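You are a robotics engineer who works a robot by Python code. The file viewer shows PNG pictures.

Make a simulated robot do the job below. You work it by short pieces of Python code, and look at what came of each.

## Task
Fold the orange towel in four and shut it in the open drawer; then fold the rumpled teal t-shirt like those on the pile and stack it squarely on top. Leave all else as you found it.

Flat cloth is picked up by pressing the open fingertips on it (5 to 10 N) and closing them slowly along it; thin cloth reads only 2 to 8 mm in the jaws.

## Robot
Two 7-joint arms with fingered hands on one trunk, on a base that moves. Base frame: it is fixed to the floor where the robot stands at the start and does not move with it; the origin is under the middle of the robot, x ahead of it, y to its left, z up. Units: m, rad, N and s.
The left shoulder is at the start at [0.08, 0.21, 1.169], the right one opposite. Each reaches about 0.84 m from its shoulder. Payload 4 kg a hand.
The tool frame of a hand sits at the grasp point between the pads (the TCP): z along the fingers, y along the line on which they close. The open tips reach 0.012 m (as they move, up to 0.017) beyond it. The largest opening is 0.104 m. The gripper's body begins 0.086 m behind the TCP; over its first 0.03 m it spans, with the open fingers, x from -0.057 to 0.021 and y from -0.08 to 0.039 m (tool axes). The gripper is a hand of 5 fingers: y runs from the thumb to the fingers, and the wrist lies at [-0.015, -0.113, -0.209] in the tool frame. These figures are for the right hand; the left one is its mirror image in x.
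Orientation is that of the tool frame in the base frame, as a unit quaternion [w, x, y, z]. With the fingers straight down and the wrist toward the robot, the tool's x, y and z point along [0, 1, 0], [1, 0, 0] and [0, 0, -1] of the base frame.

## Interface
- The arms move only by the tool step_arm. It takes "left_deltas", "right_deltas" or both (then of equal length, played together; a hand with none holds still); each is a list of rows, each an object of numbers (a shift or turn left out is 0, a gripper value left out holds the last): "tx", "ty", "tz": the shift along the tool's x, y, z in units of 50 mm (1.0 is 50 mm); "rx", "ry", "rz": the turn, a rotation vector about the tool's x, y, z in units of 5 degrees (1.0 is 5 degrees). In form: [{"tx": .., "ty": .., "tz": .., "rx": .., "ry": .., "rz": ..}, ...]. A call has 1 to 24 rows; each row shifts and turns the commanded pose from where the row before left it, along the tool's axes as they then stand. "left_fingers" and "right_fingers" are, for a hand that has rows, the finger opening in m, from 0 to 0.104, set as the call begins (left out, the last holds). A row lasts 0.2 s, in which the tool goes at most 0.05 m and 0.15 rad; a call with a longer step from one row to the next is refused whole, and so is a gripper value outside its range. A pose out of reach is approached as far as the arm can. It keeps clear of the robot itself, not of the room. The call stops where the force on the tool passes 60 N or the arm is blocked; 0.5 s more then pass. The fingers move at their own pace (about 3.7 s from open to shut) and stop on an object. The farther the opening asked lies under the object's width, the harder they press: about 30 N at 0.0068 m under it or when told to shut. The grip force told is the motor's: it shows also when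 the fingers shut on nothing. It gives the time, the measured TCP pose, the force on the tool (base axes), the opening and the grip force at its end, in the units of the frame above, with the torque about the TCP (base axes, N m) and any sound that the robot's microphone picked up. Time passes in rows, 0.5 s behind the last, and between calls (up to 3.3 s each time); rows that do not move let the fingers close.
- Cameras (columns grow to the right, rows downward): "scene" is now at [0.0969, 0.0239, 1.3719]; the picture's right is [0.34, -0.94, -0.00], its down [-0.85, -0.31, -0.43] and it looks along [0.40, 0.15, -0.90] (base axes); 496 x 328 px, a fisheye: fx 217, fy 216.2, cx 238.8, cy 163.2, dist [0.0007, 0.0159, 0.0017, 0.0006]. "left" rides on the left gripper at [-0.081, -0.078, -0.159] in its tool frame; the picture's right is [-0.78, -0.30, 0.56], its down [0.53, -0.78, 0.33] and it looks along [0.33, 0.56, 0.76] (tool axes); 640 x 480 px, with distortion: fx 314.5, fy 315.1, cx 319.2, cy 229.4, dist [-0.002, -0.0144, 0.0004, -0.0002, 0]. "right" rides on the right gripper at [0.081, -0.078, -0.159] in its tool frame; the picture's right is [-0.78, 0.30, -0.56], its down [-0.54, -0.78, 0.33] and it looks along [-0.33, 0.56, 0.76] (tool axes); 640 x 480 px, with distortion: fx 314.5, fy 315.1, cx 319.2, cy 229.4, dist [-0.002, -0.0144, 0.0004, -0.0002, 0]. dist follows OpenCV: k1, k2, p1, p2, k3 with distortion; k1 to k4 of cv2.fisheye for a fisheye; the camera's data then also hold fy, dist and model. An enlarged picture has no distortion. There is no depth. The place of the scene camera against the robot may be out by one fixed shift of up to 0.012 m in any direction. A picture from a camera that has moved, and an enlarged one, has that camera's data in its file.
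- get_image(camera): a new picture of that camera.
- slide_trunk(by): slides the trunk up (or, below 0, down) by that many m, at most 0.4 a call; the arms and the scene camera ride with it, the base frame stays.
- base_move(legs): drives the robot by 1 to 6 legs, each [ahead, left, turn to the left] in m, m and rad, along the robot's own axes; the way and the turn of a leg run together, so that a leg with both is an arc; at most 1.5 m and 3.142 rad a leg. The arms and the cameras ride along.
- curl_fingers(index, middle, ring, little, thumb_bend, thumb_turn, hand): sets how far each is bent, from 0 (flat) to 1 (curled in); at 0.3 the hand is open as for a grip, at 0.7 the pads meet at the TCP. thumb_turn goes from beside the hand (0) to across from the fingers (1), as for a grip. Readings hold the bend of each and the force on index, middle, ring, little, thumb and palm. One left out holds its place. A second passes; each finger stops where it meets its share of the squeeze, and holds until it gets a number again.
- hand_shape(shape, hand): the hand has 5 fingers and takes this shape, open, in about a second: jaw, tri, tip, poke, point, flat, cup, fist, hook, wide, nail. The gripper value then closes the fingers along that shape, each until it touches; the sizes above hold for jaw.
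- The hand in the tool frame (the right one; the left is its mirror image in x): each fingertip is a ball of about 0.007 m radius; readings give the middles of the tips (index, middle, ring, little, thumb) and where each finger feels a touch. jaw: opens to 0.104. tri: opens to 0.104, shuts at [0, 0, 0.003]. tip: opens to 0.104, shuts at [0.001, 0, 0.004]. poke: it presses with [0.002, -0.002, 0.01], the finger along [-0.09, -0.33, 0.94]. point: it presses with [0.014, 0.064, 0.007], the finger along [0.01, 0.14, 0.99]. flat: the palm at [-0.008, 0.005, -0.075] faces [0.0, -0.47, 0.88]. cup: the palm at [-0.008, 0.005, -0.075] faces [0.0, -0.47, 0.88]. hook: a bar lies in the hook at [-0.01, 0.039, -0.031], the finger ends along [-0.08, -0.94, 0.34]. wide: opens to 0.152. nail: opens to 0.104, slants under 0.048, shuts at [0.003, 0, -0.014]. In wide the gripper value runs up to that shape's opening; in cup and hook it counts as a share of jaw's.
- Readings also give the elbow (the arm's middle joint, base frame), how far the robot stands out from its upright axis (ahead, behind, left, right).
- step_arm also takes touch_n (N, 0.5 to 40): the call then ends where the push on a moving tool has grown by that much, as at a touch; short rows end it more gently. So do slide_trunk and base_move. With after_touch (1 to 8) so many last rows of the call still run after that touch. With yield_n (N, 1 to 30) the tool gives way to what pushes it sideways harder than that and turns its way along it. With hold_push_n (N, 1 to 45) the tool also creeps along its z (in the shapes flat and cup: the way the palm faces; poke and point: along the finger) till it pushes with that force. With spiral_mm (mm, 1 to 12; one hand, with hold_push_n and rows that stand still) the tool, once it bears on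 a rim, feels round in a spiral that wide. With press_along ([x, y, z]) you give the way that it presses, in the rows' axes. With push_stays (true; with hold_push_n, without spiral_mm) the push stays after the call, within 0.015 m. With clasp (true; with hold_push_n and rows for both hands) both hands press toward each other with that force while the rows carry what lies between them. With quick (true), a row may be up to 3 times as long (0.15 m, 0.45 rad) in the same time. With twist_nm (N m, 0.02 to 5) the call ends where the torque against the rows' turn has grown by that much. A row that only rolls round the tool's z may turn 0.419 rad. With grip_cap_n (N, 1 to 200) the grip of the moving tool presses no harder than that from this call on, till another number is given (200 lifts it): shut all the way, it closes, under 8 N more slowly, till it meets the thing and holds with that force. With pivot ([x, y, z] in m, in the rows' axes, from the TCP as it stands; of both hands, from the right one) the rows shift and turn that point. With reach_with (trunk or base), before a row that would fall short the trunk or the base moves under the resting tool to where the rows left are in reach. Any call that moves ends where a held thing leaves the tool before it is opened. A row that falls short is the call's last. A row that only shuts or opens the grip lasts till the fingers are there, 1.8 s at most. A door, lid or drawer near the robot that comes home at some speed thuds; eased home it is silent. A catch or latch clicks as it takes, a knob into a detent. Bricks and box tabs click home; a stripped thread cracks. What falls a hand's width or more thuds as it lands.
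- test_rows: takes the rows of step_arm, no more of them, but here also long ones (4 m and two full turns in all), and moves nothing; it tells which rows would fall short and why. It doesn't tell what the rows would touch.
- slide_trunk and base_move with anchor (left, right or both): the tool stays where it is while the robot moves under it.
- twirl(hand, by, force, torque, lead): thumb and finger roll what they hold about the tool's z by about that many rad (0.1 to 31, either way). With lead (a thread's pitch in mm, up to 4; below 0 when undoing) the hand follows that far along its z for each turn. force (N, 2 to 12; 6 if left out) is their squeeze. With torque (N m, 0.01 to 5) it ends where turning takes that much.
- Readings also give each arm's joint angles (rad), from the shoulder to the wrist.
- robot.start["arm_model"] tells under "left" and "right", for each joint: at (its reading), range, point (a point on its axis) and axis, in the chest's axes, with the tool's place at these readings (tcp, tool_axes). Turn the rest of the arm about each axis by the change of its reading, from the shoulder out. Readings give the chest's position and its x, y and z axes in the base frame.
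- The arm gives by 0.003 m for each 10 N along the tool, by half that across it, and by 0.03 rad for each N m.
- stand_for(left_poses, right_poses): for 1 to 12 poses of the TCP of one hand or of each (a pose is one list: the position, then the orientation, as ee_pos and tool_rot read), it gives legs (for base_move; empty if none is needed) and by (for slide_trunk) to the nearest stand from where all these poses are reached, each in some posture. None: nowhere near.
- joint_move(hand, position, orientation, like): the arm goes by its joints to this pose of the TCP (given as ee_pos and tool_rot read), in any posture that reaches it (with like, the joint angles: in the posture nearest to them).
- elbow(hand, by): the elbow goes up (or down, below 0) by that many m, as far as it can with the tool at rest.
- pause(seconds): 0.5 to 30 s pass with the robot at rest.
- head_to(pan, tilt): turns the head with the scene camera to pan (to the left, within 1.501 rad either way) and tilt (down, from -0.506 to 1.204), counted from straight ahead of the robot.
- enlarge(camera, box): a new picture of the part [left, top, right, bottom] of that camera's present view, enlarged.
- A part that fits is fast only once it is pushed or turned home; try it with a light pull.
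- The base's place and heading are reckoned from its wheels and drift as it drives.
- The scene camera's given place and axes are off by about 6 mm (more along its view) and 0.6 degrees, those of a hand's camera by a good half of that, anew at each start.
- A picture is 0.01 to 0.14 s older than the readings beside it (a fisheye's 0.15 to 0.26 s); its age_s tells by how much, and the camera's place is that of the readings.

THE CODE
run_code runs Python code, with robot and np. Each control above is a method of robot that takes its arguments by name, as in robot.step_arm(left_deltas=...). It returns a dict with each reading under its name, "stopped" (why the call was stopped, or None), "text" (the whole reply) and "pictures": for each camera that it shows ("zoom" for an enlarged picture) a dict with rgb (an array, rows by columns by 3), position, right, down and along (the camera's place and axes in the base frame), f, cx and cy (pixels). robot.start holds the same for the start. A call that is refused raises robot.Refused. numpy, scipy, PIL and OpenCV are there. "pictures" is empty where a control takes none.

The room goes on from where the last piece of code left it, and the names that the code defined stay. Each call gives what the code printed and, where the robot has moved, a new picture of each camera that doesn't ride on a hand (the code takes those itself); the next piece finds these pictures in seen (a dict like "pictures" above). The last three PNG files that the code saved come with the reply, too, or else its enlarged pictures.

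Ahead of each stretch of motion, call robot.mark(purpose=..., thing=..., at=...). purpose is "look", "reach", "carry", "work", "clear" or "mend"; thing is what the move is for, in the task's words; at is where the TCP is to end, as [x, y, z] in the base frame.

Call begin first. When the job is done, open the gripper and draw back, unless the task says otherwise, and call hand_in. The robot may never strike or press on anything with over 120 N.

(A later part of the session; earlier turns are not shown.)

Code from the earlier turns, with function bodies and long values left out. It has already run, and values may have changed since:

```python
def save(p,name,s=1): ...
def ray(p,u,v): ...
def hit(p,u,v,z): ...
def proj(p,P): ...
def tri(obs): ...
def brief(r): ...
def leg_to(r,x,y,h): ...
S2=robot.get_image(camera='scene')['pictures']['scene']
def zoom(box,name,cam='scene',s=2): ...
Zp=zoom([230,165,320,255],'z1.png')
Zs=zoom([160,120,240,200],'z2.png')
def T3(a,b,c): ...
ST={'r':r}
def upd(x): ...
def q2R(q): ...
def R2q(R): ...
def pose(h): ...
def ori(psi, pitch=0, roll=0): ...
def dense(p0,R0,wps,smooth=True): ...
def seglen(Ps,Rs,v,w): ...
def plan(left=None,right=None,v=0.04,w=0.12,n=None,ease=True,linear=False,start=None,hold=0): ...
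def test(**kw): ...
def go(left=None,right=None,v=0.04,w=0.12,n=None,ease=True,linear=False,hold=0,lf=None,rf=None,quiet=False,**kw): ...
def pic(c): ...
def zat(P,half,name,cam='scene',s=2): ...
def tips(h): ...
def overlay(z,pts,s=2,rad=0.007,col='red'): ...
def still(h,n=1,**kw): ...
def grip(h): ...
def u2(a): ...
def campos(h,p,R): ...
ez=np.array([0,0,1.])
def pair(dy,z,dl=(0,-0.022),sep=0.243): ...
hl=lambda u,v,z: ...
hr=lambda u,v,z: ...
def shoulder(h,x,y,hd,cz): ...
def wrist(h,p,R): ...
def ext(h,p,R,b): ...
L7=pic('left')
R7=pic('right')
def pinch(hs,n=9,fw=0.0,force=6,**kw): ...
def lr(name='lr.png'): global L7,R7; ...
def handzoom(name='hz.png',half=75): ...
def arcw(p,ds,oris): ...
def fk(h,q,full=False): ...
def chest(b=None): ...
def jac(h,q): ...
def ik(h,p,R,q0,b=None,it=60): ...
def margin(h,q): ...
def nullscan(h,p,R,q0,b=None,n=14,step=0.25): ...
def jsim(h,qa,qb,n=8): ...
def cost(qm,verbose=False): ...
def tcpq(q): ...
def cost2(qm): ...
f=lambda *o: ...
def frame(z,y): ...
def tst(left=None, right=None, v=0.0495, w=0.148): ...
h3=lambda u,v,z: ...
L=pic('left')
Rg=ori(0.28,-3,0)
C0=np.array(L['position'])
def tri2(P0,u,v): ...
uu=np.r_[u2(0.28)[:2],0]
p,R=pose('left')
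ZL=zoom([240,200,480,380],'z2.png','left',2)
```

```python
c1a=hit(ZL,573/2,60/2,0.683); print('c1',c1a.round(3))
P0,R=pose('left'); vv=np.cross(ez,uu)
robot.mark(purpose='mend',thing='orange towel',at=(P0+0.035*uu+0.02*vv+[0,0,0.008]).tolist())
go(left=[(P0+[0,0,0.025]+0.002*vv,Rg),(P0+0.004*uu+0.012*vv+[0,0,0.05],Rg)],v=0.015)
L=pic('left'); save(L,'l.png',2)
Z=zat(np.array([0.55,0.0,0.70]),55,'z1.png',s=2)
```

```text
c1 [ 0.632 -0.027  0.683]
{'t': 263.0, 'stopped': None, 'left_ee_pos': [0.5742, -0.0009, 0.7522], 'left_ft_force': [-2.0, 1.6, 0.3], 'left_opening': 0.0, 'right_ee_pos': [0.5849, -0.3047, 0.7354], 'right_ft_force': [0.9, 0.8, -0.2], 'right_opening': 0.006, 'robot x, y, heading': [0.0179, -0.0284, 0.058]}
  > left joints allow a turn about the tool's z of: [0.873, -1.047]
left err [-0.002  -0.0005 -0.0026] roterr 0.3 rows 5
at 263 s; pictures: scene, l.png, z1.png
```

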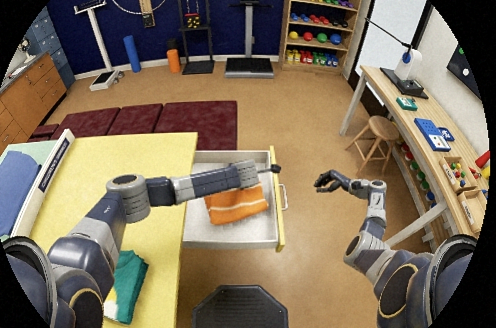

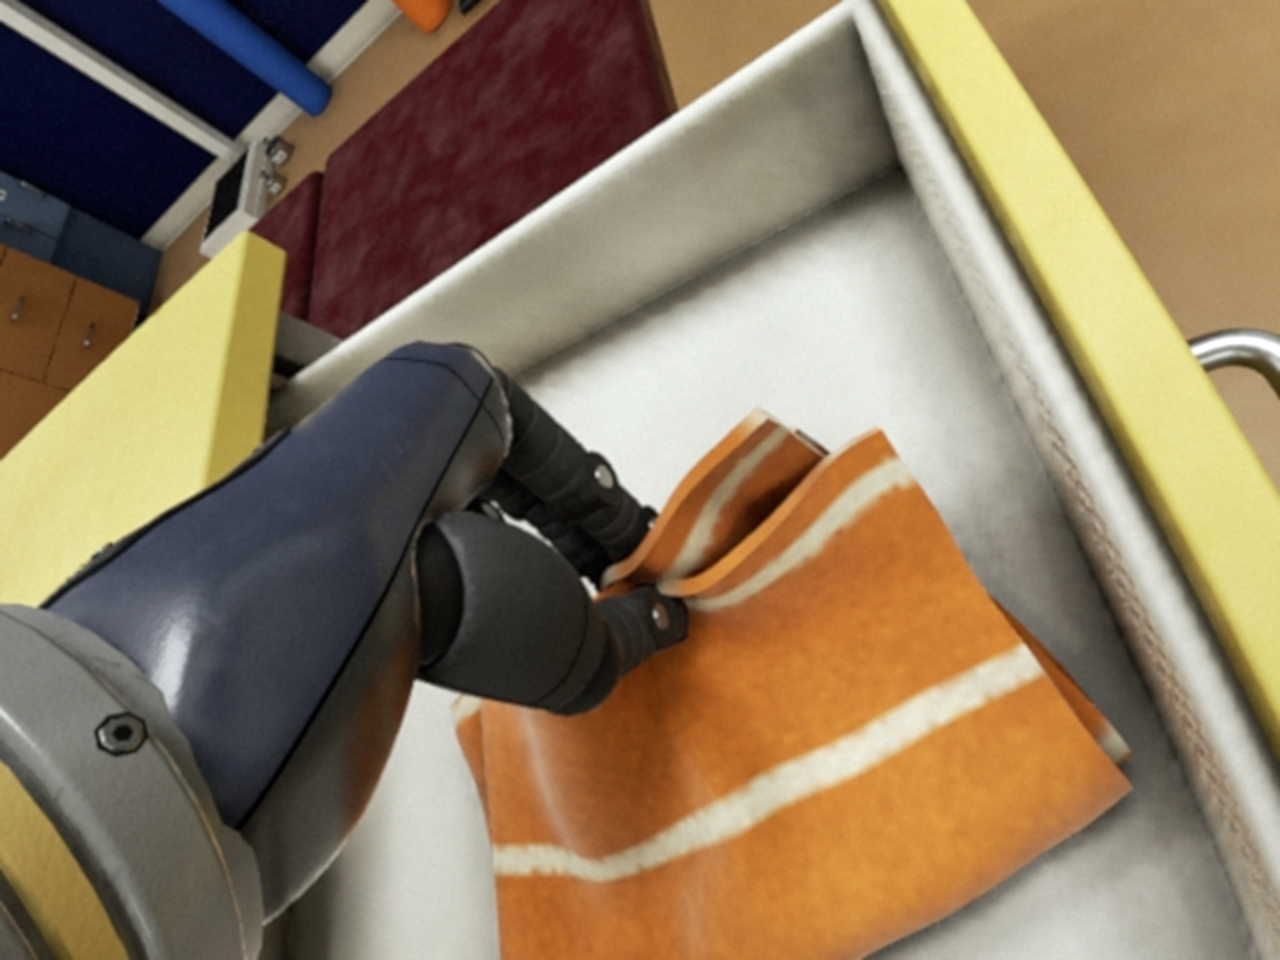

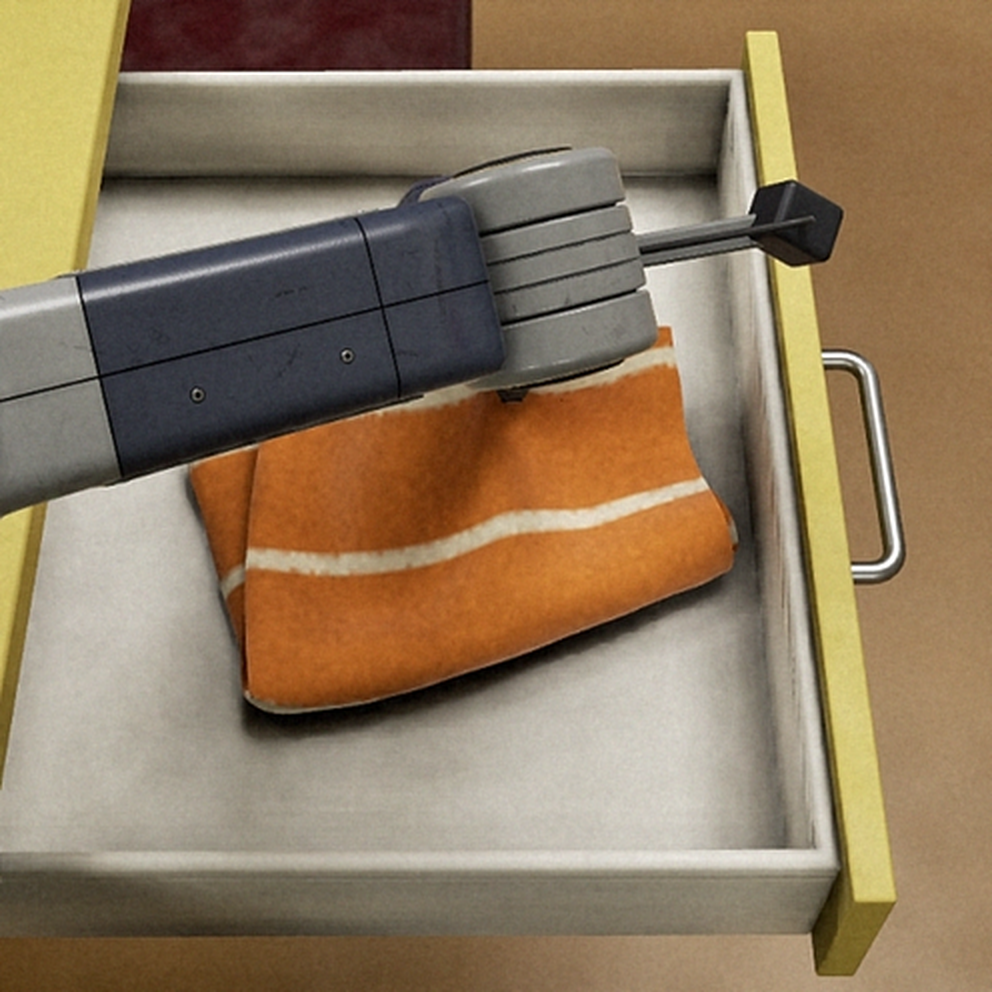

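```python
go(left=[(P0+0.024*uu+0.018*vv+[0,0,0.042],Rg),(P0+0.038*uu+0.02*vv+[0,0,0.012],Rg)],v=0.02)
ZL=zoom([240,160,520,370],'z2.png','left',2)
Z=zat(np.array([0.55,0.0,0.70]),55,'z1.png',s=2)
```

```text
{'t': 264.8, 'stopped': None, 'left_ee_pos': [0.6075, 0.0165, 0.7169], 'left_ft_force': [-1.4, -0.5, 0.8], 'left_opening': 0.0, 'right_ee_pos': [0.5848, -0.3046, 0.7354], 'right_ft_force': [1.0, 0.8, -0.3], 'right_opening': 0.006, 'robot x, y, heading': [0.0179, -0.0284, 0.058]}
  > left joints allow a turn about the tool's z of: [0.698, -0.698]
left err [ 0.0008 -0.0002  0.0001] roterr 0.1 rows 5
at 265 s; pictures: scene, z2.png, z1.png
```

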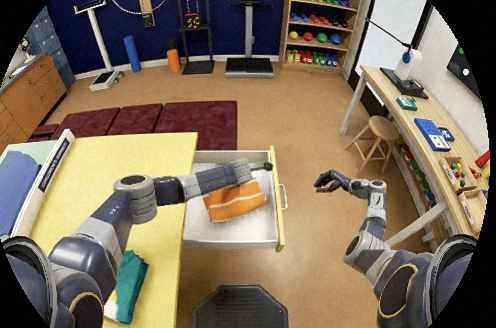

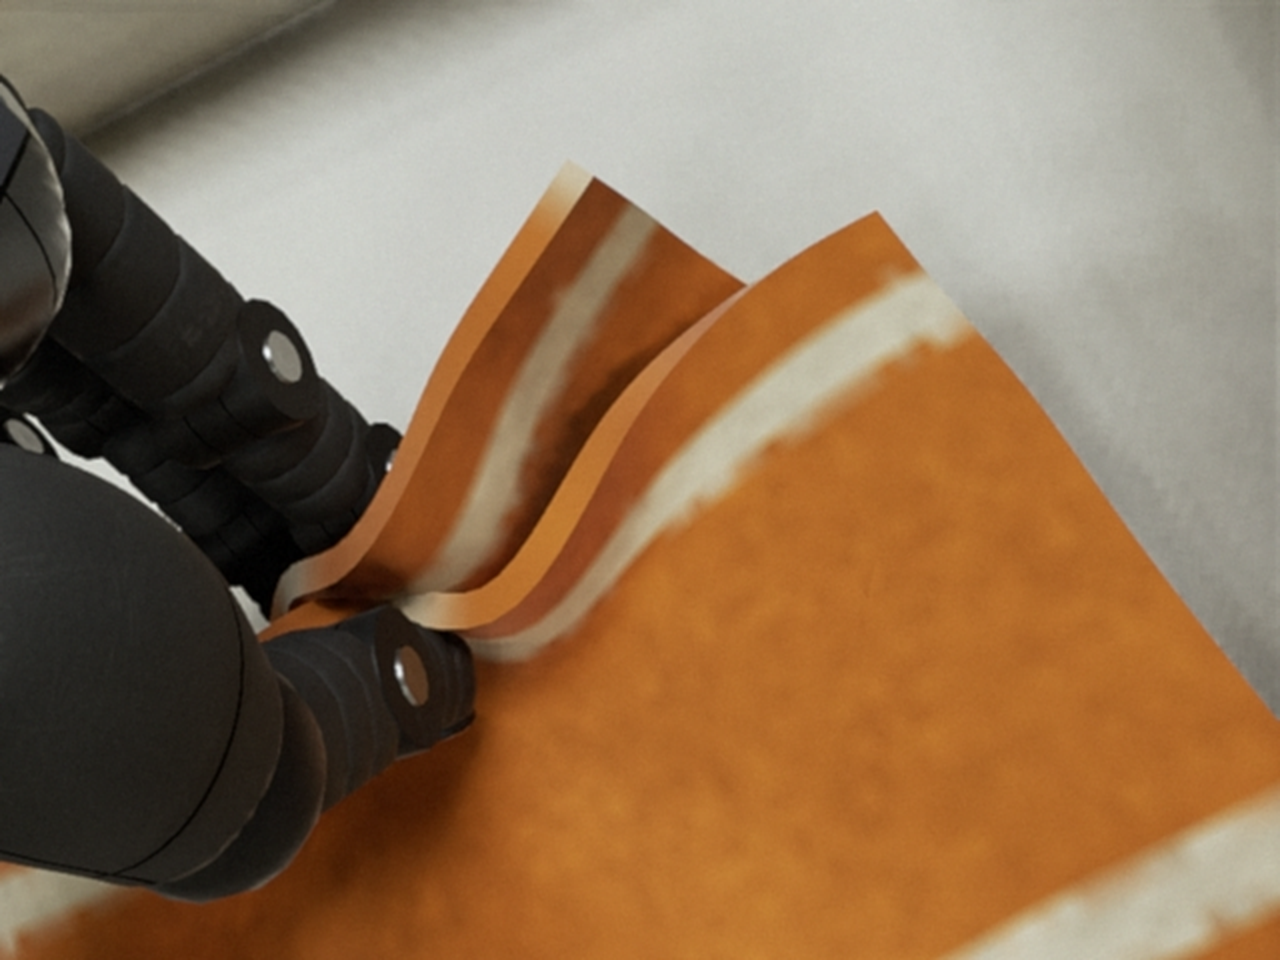

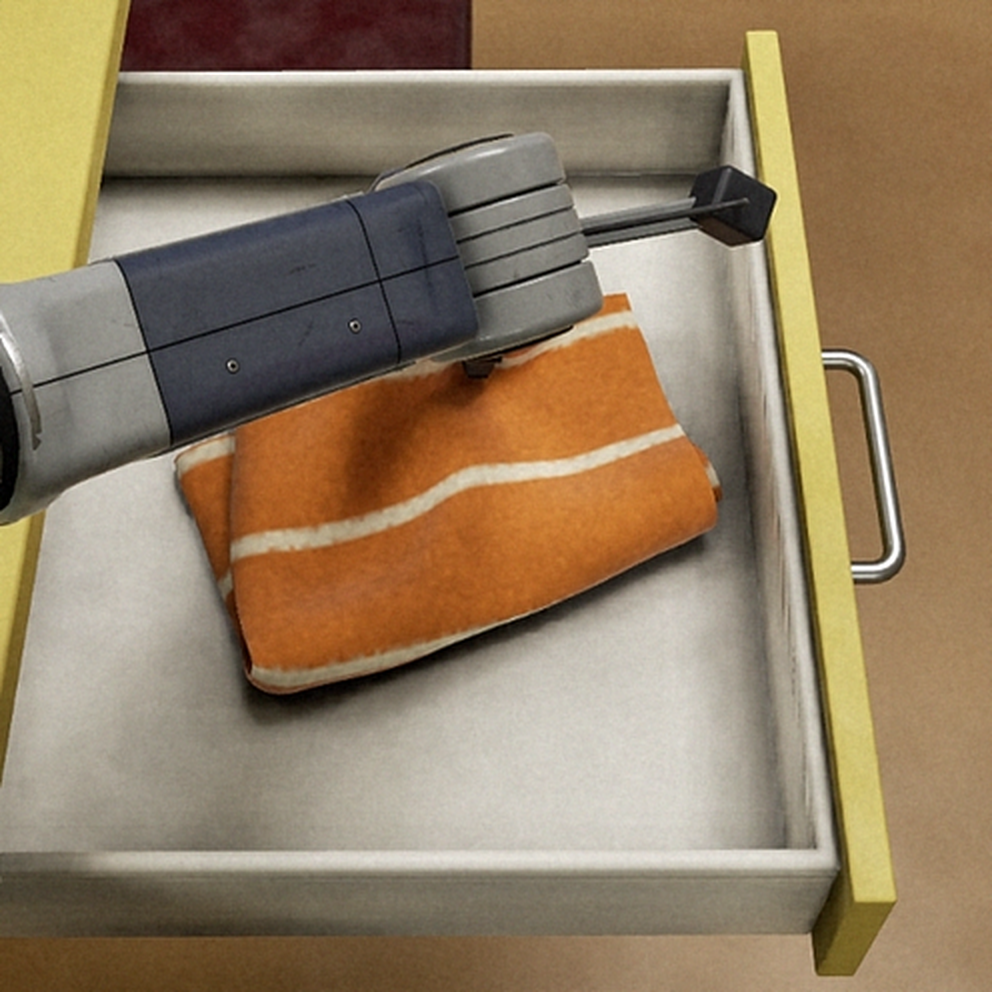

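```python
p,R=pose('left')
robot.mark(purpose='clear',thing='orange towel',at=[0.56,0.01,0.82])
go(left=[(p+0.012*uu,R)],n=4,ease=False,lf=0.06)
go(left=[(p+0.012*uu+[0,0,0.04],R),(np.array([0.56,0.01,0.82]),ori(0.2,0,0))],v=0.03)
L=pic('left'); save(L,'l.png',2)
Z=zat(np.array([0.55,0.0,0.70]),55,'z1.png',s=2)
```

```text
{'t': 266.3, 'stopped': None, 'left_ee_pos': [0.6186, 0.0199, 0.717], 'left_ft_force': [-1.7, 0.0, 1.0], 'left_opening': 0.06, 'right_ee_pos': [0.5849, -0.3047, 0.7354], 'right_ft_force': [0.8, 0.9, -0.2], 'right_opening': 0.006, 'robot x, y, heading': [0.0179, -0.0284, 0.058]}
  > left joints allow a turn about the tool's z of: [0.698, -0.524]
left err [-0.0004  0.0001  0.0001] roterr 0.0 rows 4
{'t': 268.2, 'stopped': None, 'left_ee_pos': [0.5597, 0.0107, 0.8202], 'left_ft_force': [-1.6, 0.8, 0.0], 'left_opening': 0.06, 'right_ee_pos': [0.5849, -0.3045, 0.7353], 'right_ft_force': [1.0, 0.9, 0.0], 'right_opening': 0.006, 'robot x, y, heading': [0.0179, -0.0284, 0.058]}
  > left joints allow a turn about the tool's z of: [1.047, -1.571]
left err [-0.0003  0.0007  0.0002] roterr 0.2 rows 6
at 268 s; pictures: scene, l.png, z1.png
```

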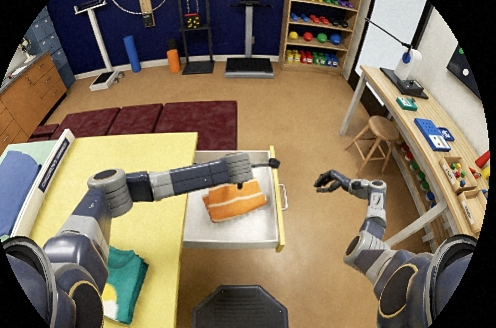

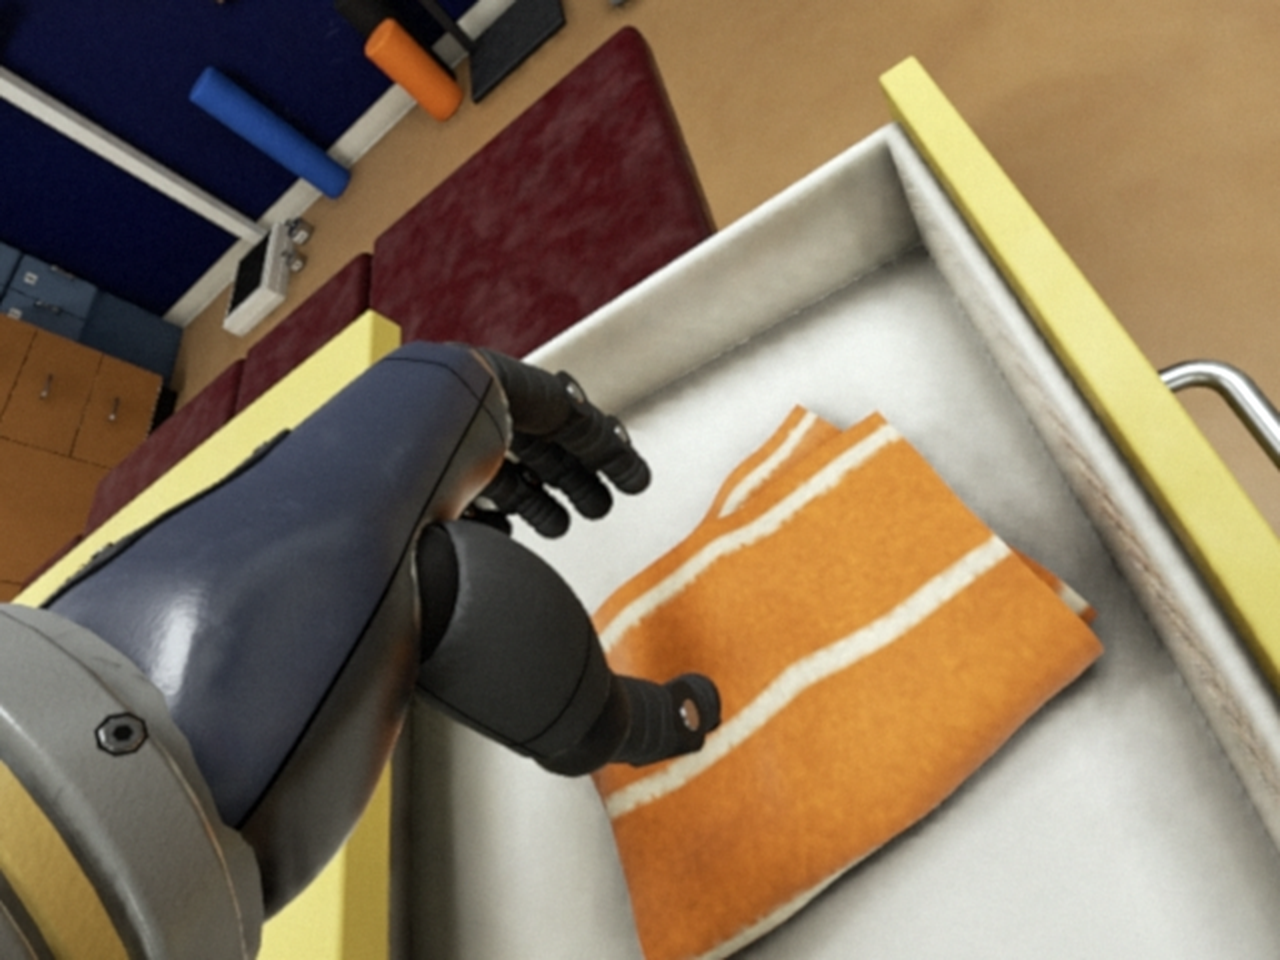

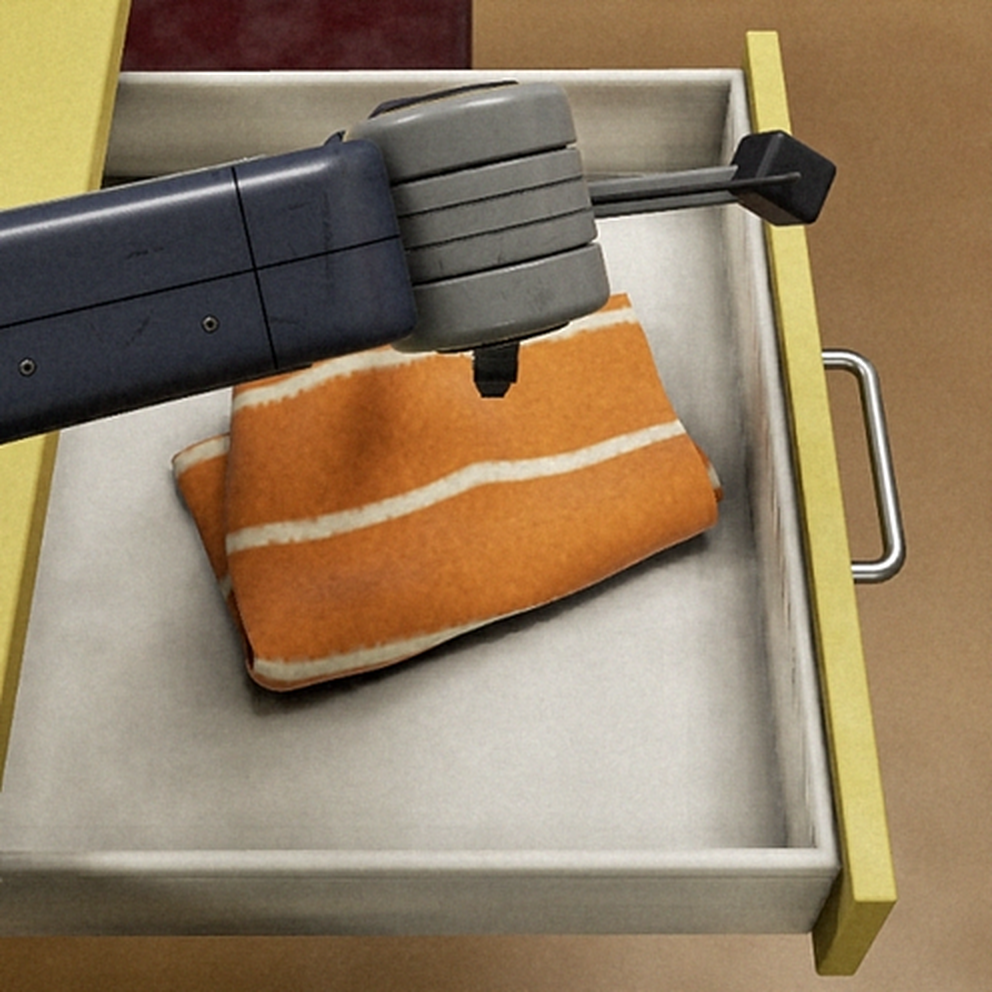

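```python
for nm,(u,v),z in [('c3',(798,405),0.697),('c4',(878,412),0.70),('spine near',(1102,652),0.70),('inner spine near',(1096,612),0.695)]:
    print(nm,hit(L,u/2,v/2,z).round(3))
for nm,(u,v),z in [('base far',(173,460),0.69),('spine far',(258,682),0.695),('flap far',(233,385),0.70),('c4',(626,293),0.70),('spine near',(716,525),0.70)]:
    print(nm,hit(Z,u/2,v/2,z).round(3))
ZL=zoom([300,160,580,370],'z2.png','left',2)
```

```text
c3 [ 0.668 -0.02   0.697]
c4 [ 0.645 -0.055  0.7  ]
spine near [ 0.524 -0.097  0.7  ]
inner spine near [ 0.538 -0.101  0.695]
base far [0.552 0.153 0.69 ]
spine far [0.444 0.097 0.695]
flap far [0.589 0.128 0.7  ]
c4 [ 0.654 -0.06   0.7  ]
spine near [ 0.528 -0.102  0.7  ]
at 268 s; pictures: z2.png
```

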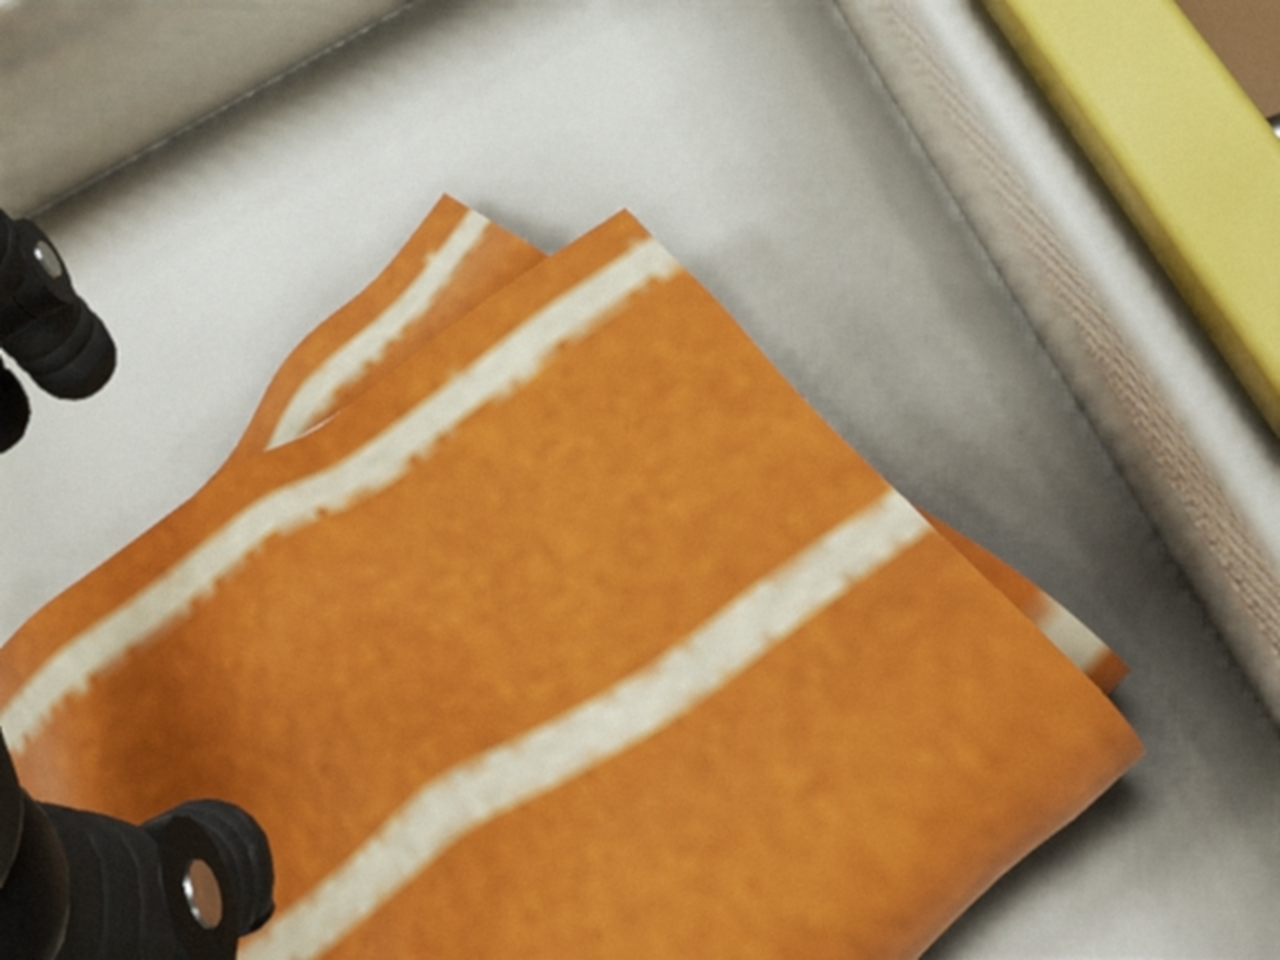

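```python
save(Zs,'zs.png',2); save(Zp,'zp.png',2); save(S2,'s2.png',2)
r=ST['r']; print(r['stands out'], r['trunk travel left (down, up)'], r['chest position']); print(np.round(r['right_joint angles'],2)); print(tips('right').round(3))
print(S2['position'],S2['along'])
```

```text
[0.61, 0.27, 0.35, 0.53] [-0.6, 0.24] [0.023, -0.0262, 1.2249]
[ 0.62  0.62  0.05  0.55  1.06 -1.26 -1.01]
[[ 0.593 -0.295  0.737]
 [ 0.596 -0.308  0.727]
 [ 0.602 -0.322  0.719]
 [ 0.608 -0.341  0.719]
 [ 0.574 -0.305  0.732]]
[ 0.0387 -0.0038  1.5691] [-0.0415  0.6174 -0.7855]
at 268 s; pictures: zs.png, zp.png, s2.png
```

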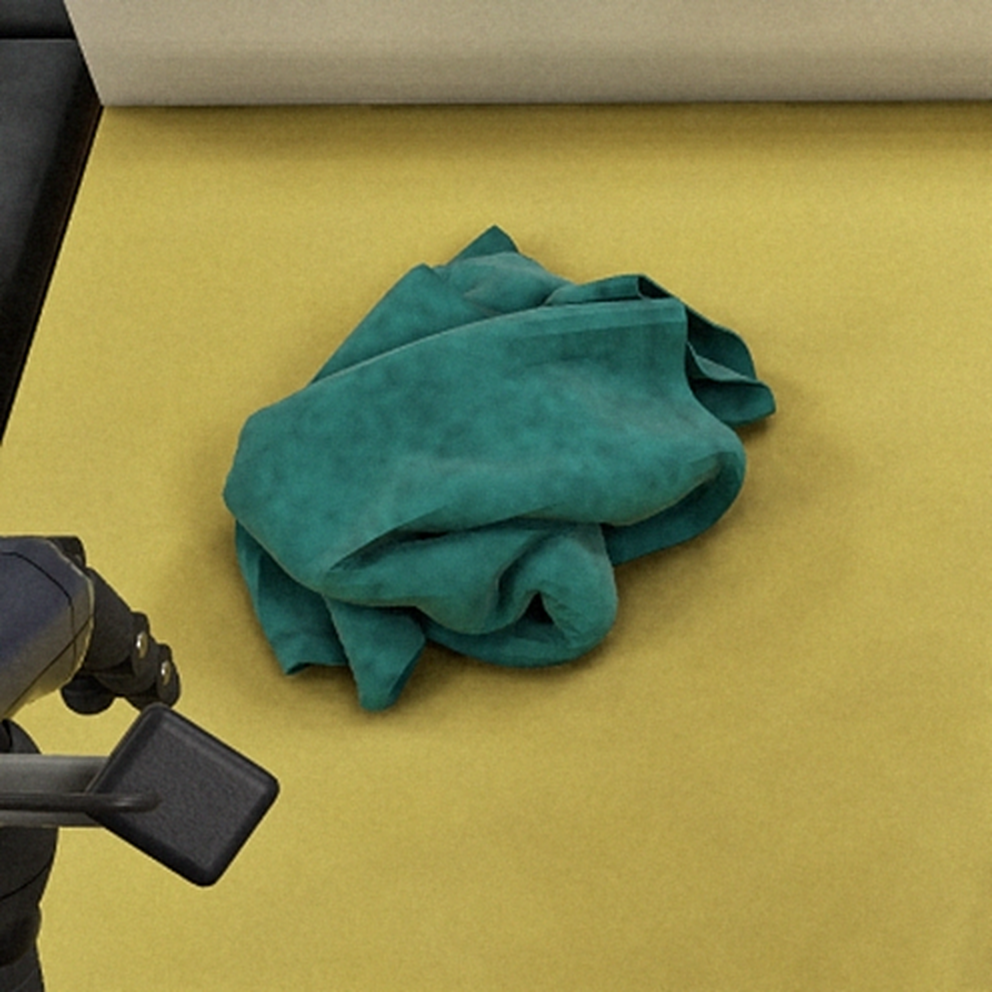

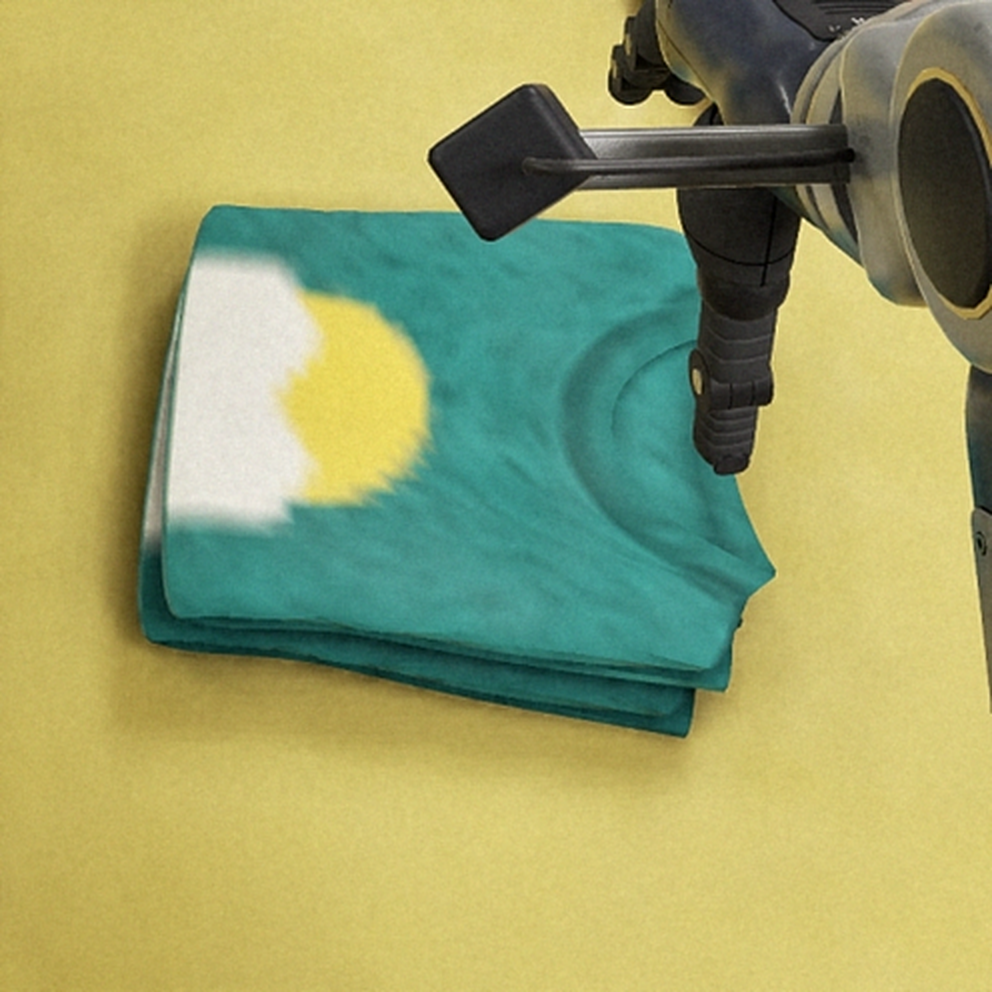

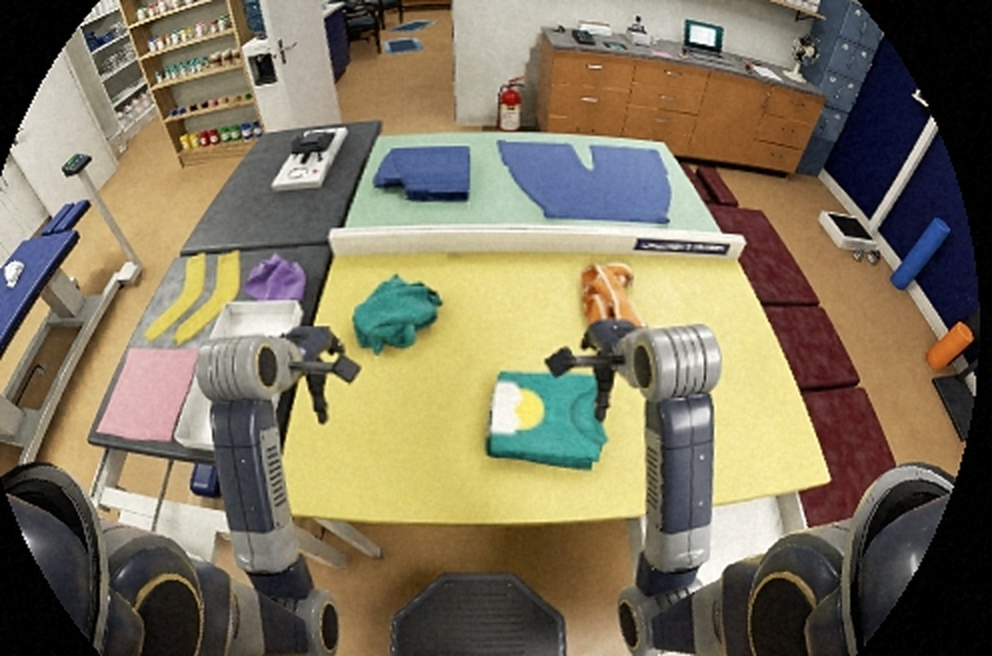

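```python
a=tri([(L7,838/1.5,522/1.5),(R7,(1085-960)/1.5,474/1.5)]); b=tri([(L7,692/1.5,264/1.5),(R7,(1249-960)/1.5,324/1.5)]); print(a,b)
dd=np.r_[u2(1.64)[:2],0]
Rr=pose('right')[1]
Pc=np.array([0.562,-0.205,0.717])
RL=ori(0.0,15,0)
wl=[(np.array([0.54,0.05,0.90]),ori(0.15,5,0)),(np.array([0.48,0.33,0.98]),RL)]
wr=[(np.array([0.572,-0.26,0.722]),Rr),(Pc,Rr)]
print(tst(left=wl+[wl[-1]]*2,right=wr+[(Pc+0.2*dd,Rr),(Pc+0.37*dd,Rr)]))
```

```text
(array([ 0.50240992, -0.16881438,  0.71036978]), [0.0024, 0.0024]) (array([ 0.60609554, -0.16781504,  0.71270444]), [0.0037, 0.0037])
every row is in reach
True
at 268 s; pictures: scene
```

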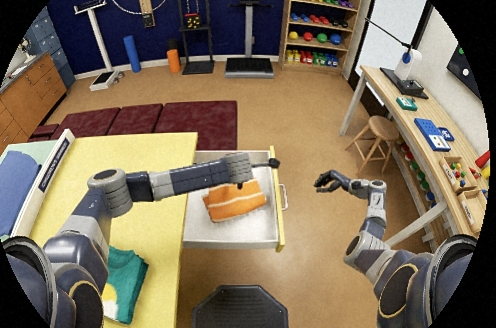

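```python
Pc=np.array([0.553,-0.192,0.713])
robot.mark(purpose='reach',thing='drawer',at=Pc.tolist())
go(left=wl,right=[(np.array([0.570,-0.265,0.720]),Rr),(Pc,Rr)],v=0.04,lf=0.05)
robot.mark(purpose='work',thing='drawer',at=(Pc+0.33*dd).tolist())
go(right=[(Pc+0.27*dd,Rr)],v=0.025)
lr()
Z=zat(np.array([0.55,0.12,0.72]),55,'z1.png',s=2)
```

```text
{'t': 271.6, 'stopped': None, 'left_ee_pos': [0.4797, 0.3285, 0.98], 'left_ft_force': [-0.2, -1.0, -1.1], 'left_opening': 0.0497, 'right_ee_pos': [0.5532, -0.192, 0.7151], 'right_ft_force': [-2.0, -2.6, 0.1], 'right_opening': 0.0071, 'robot x, y, heading': [0.0179, -0.0284, 0.058]}
  > left joints allow a turn about the tool's z of: [0.175, -2.269]
  > right joints allow a turn about the tool's z of: [2.618, -0.698]
left err [-0.0003 -0.0015  0.    ] roterr 0.2 rows 12
right err [0.0002 0.     0.0021] roterr 0.2 rows 12
{'t': 274.6, 'stopped': None, 'left_ee_pos': [0.4794, 0.3287, 0.9799], 'left_ft_force': [-0.1, -1.2, -1.0], 'left_opening': 0.0497, 'right_ee_pos': [0.5358, 0.0764, 0.7169], 'right_ft_force': [1.5, -6.3, 9.6], 'right_opening': 0.0069, 'robot x, y, heading': [0.0179, -0.0284, 0.058]}
  > right joints allow a turn about the tool's z of: [0.0, 0.0]
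right err [ 0.0015 -0.001   0.0039] roterr 0.8 rows 13
at 275 s; pictures: scene, lr.png, z1.png
```

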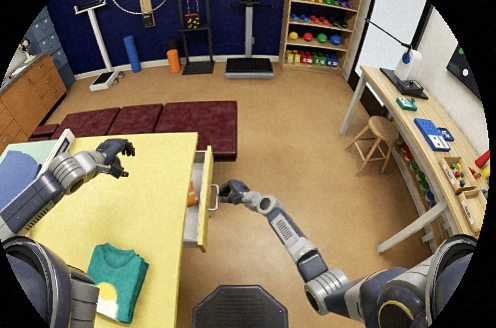

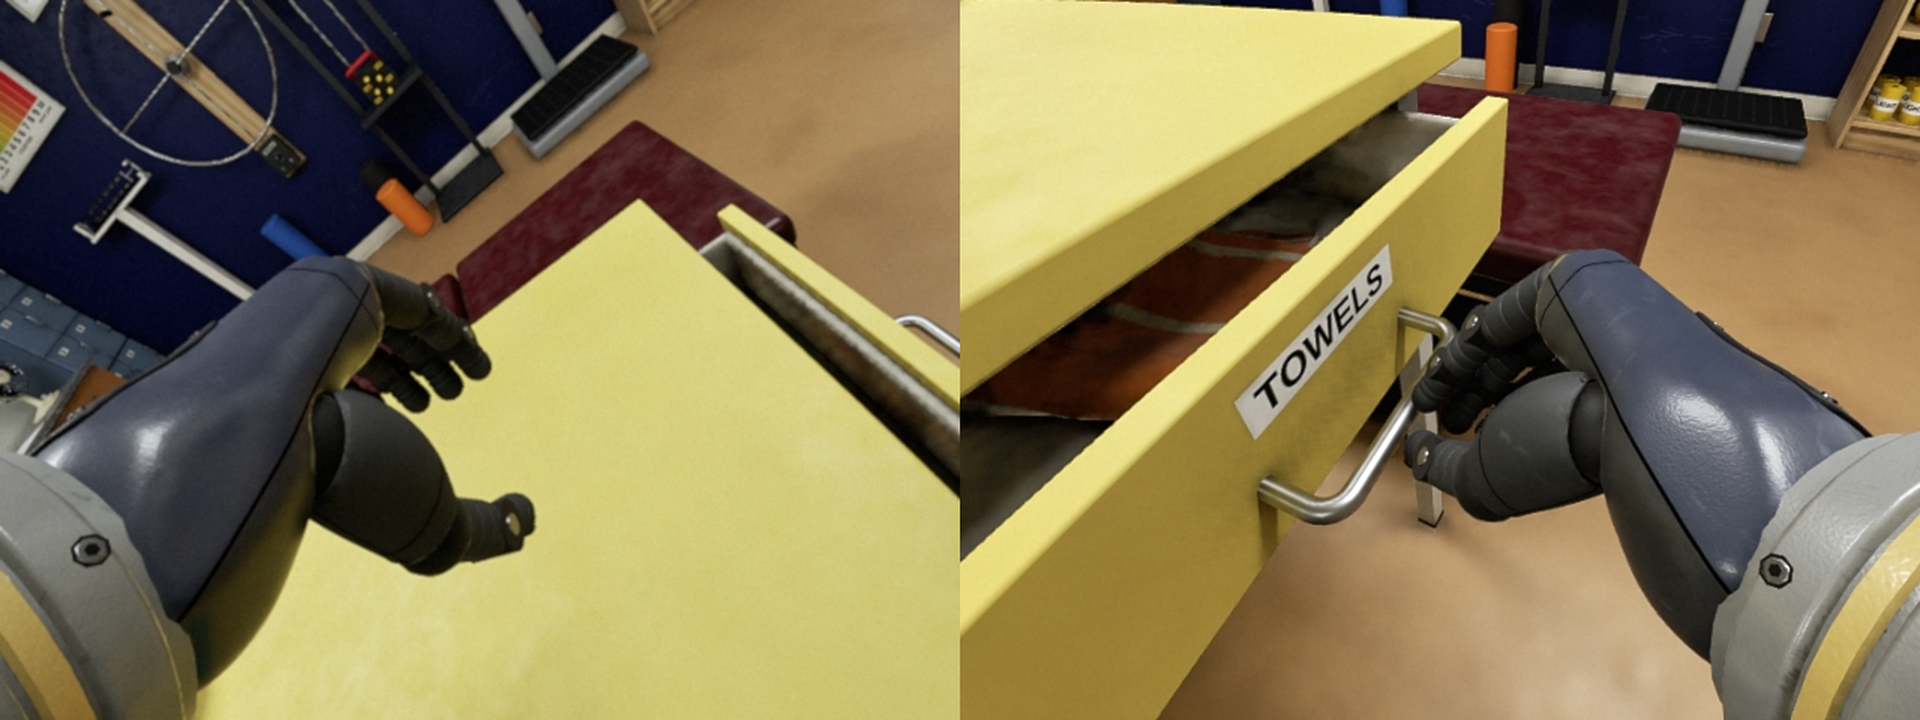

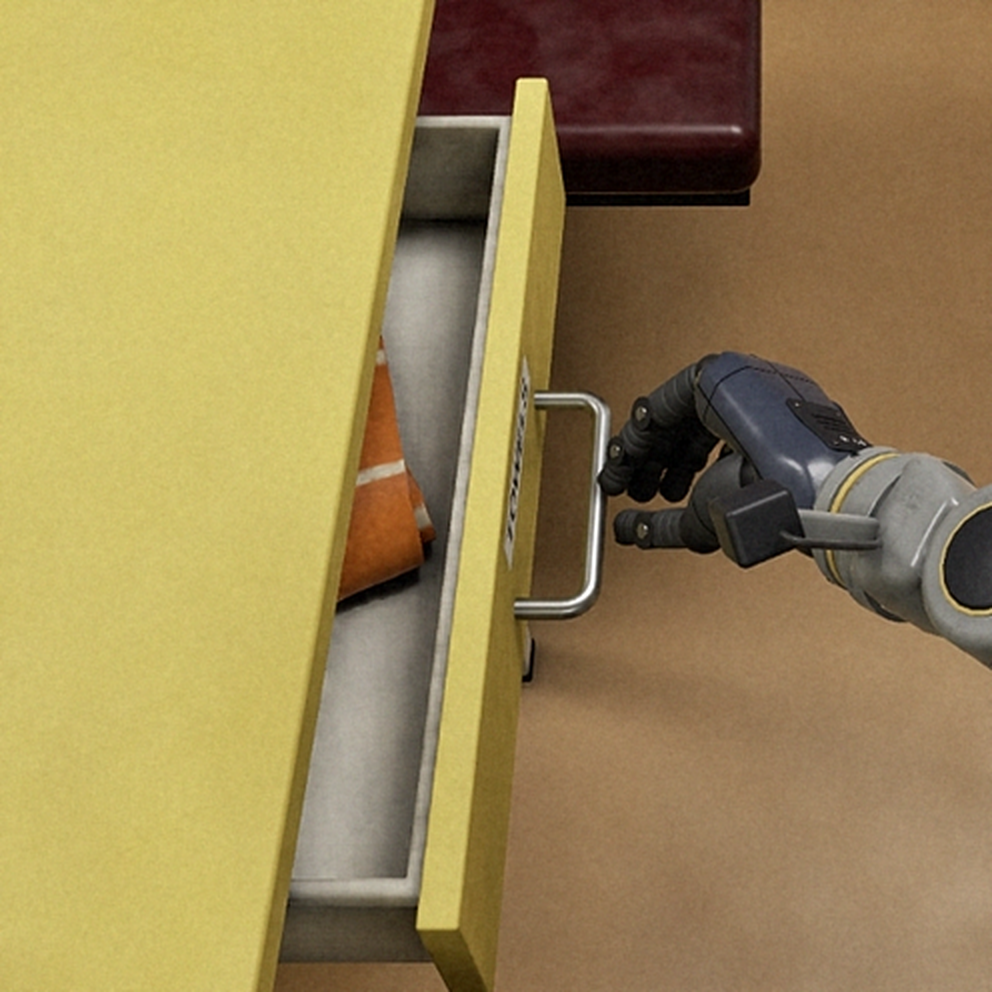

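```python
p,R=pose('right'); print(np.round(ST['r']['right_joint angles'],2))
tg=p+0.10*dd+[0,0,-0.008]
wp=[(p+0.025*dd+[0,0,-0.007],R),(tg,R)]
t=test(right=wp,v=0.01,ease=False)
if 'every row is in reach' in t['text']:
    x=go(right=wp,v=0.005,ease=False,touch_n=14); print(x['text'])
    lr(); Z=zat(np.array([0.55,0.15,0.72]),55,'z1.png',s=2)
```

```text
[-0.2   0.27 -0.22  0.97  1.03 -0.41 -0.3 ]
11 rows: every row is in reach
right fingertips at the last pose, as now bent (base frame): [[0.535, 0.186, 0.704], [0.538, 0.173, 0.693], [0.543, 0.159, 0.686], [0.549, 0.14, 0.686], [0.515, 0.176, 0.698]]
{'t': 278.9, 'stopped': "stopped in row 19 (right hand): the force on the tool changed by as much as was asked; the commanded pose now lies on the row's line, as far along as the tool got", 'left_ee_pos': [0.4796, 0.3294, 0.9802], 'left_ft_force': [-1.2, 0.3, -1.1], 'left_opening': 0.0497, 'right_ee_pos': [0.5276, 0.1519, 0.699], 'right_ft_force': [-0.6, -6.5, -3.5], 'right_opening': 0.0069, 'robot x, y, heading': [0.0178, -0.0282, 0.06]}
  > right joints allow a turn about the tool's z of: [0.0, 0.0]
  > heard: click
  > stopped in row 19 (right hand): the force on the tool changed by as much as was asked; the commanded pose now lies on the row's line, as far along as the tool got
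right err [-0.0013 -0.0243 -0.0099] roterr 1.2 rows 21
t: 278.9
left_ee_pos: [0.4796, 0.3294, 0.9802]
left_tool_rot: [0.092, 0.7, 0.702, 0.092]
left_ft_force: [-1.2, 0.3, -1.1]
left_wrist_torque: [0.05, -0.17, 0.02]
left_opening: 0.0497
left_finger_force: 0.1
left_shape: jaw
left_bend: [0.51, 0.51, 0.5, 0.51, 0.51, 1.0]
left_finger forces: [0.0, 0.1, 0.0, 0.1, 0.1, 0.0]
left_fingertips: [[-0.0056, 0.0322, 0.0038], [0.0109, 0.0324, 0.0041], [0.0275, 0.033, 0.0005], [0.0425, 0.0342, -0.0115], [0.0006, -0.0331, 0.003]]
left_joint angles: [1.566, 1.457, -1.798, 2.03, 0.775, -0.646, 0.771]
left_elbow: [0.052, 0.486, 1.195]
right_ee_pos: [0.5276, 0.1519, 0.699]
right_tool_rot: [-0.224, 0.58, 0.739, 0.262]
right_ft_force: [-0.6, -6.5, -3.5]
right_wrist_torque: [0.25, -0.03, -0.1]
right_opening: 0.0069
right_finger_force: 0.1
right_shape: jaw
right_bend: [0.69, 0.68, 0.67, 0.67, 0.67, 1.0]
right_finger forces: [6.6, 0.1, 0.0, 0.0, 0.0, 0.0]
right_fingertips: [[0.0054, 0.0087, 0.0043], [-0.011, 0.0093, 0.0036], [-0.0271, 0.0109, 0.0002], [-0.043, 0.0132, -0.0122], [0.0005, -0.0114, 0.0027]]
right_touch: [[0.0112, 0.0127, 0.0009], -, -, -, -]
right_joint angles: [-0.422, 0.401, -0.227, 0.754, 0.939, -0.216, -0.087]
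right_elbow: [0.201, -0.188, 0.941]
right joints allow a turn about the tool's z of: [0.0, 0.0]
trunk travel left (down, up): [-0.6, 0.24]
robot x, y, heading: [0.0178, -0.0282, 0.06]
stands out: [0.57, 0.27, 0.58, 0.29]
chest position: [0.0217, -0.0241, 1.2245]
chest axes: [[0.9984, 0.0571, -0.002], [-0.0571, 0.9984, -0.0007], [0.0019, 0.0009, 1.0]]
head pan, tilt: [0.002, 0.902]
heard: click
stopped in row 19 (right hand): the force on the tool changed by as much as was asked; the commanded pose now lies on the row's line, as far along as the tool got
at 279 s; pictures: scene, lr.png, z1.png
```

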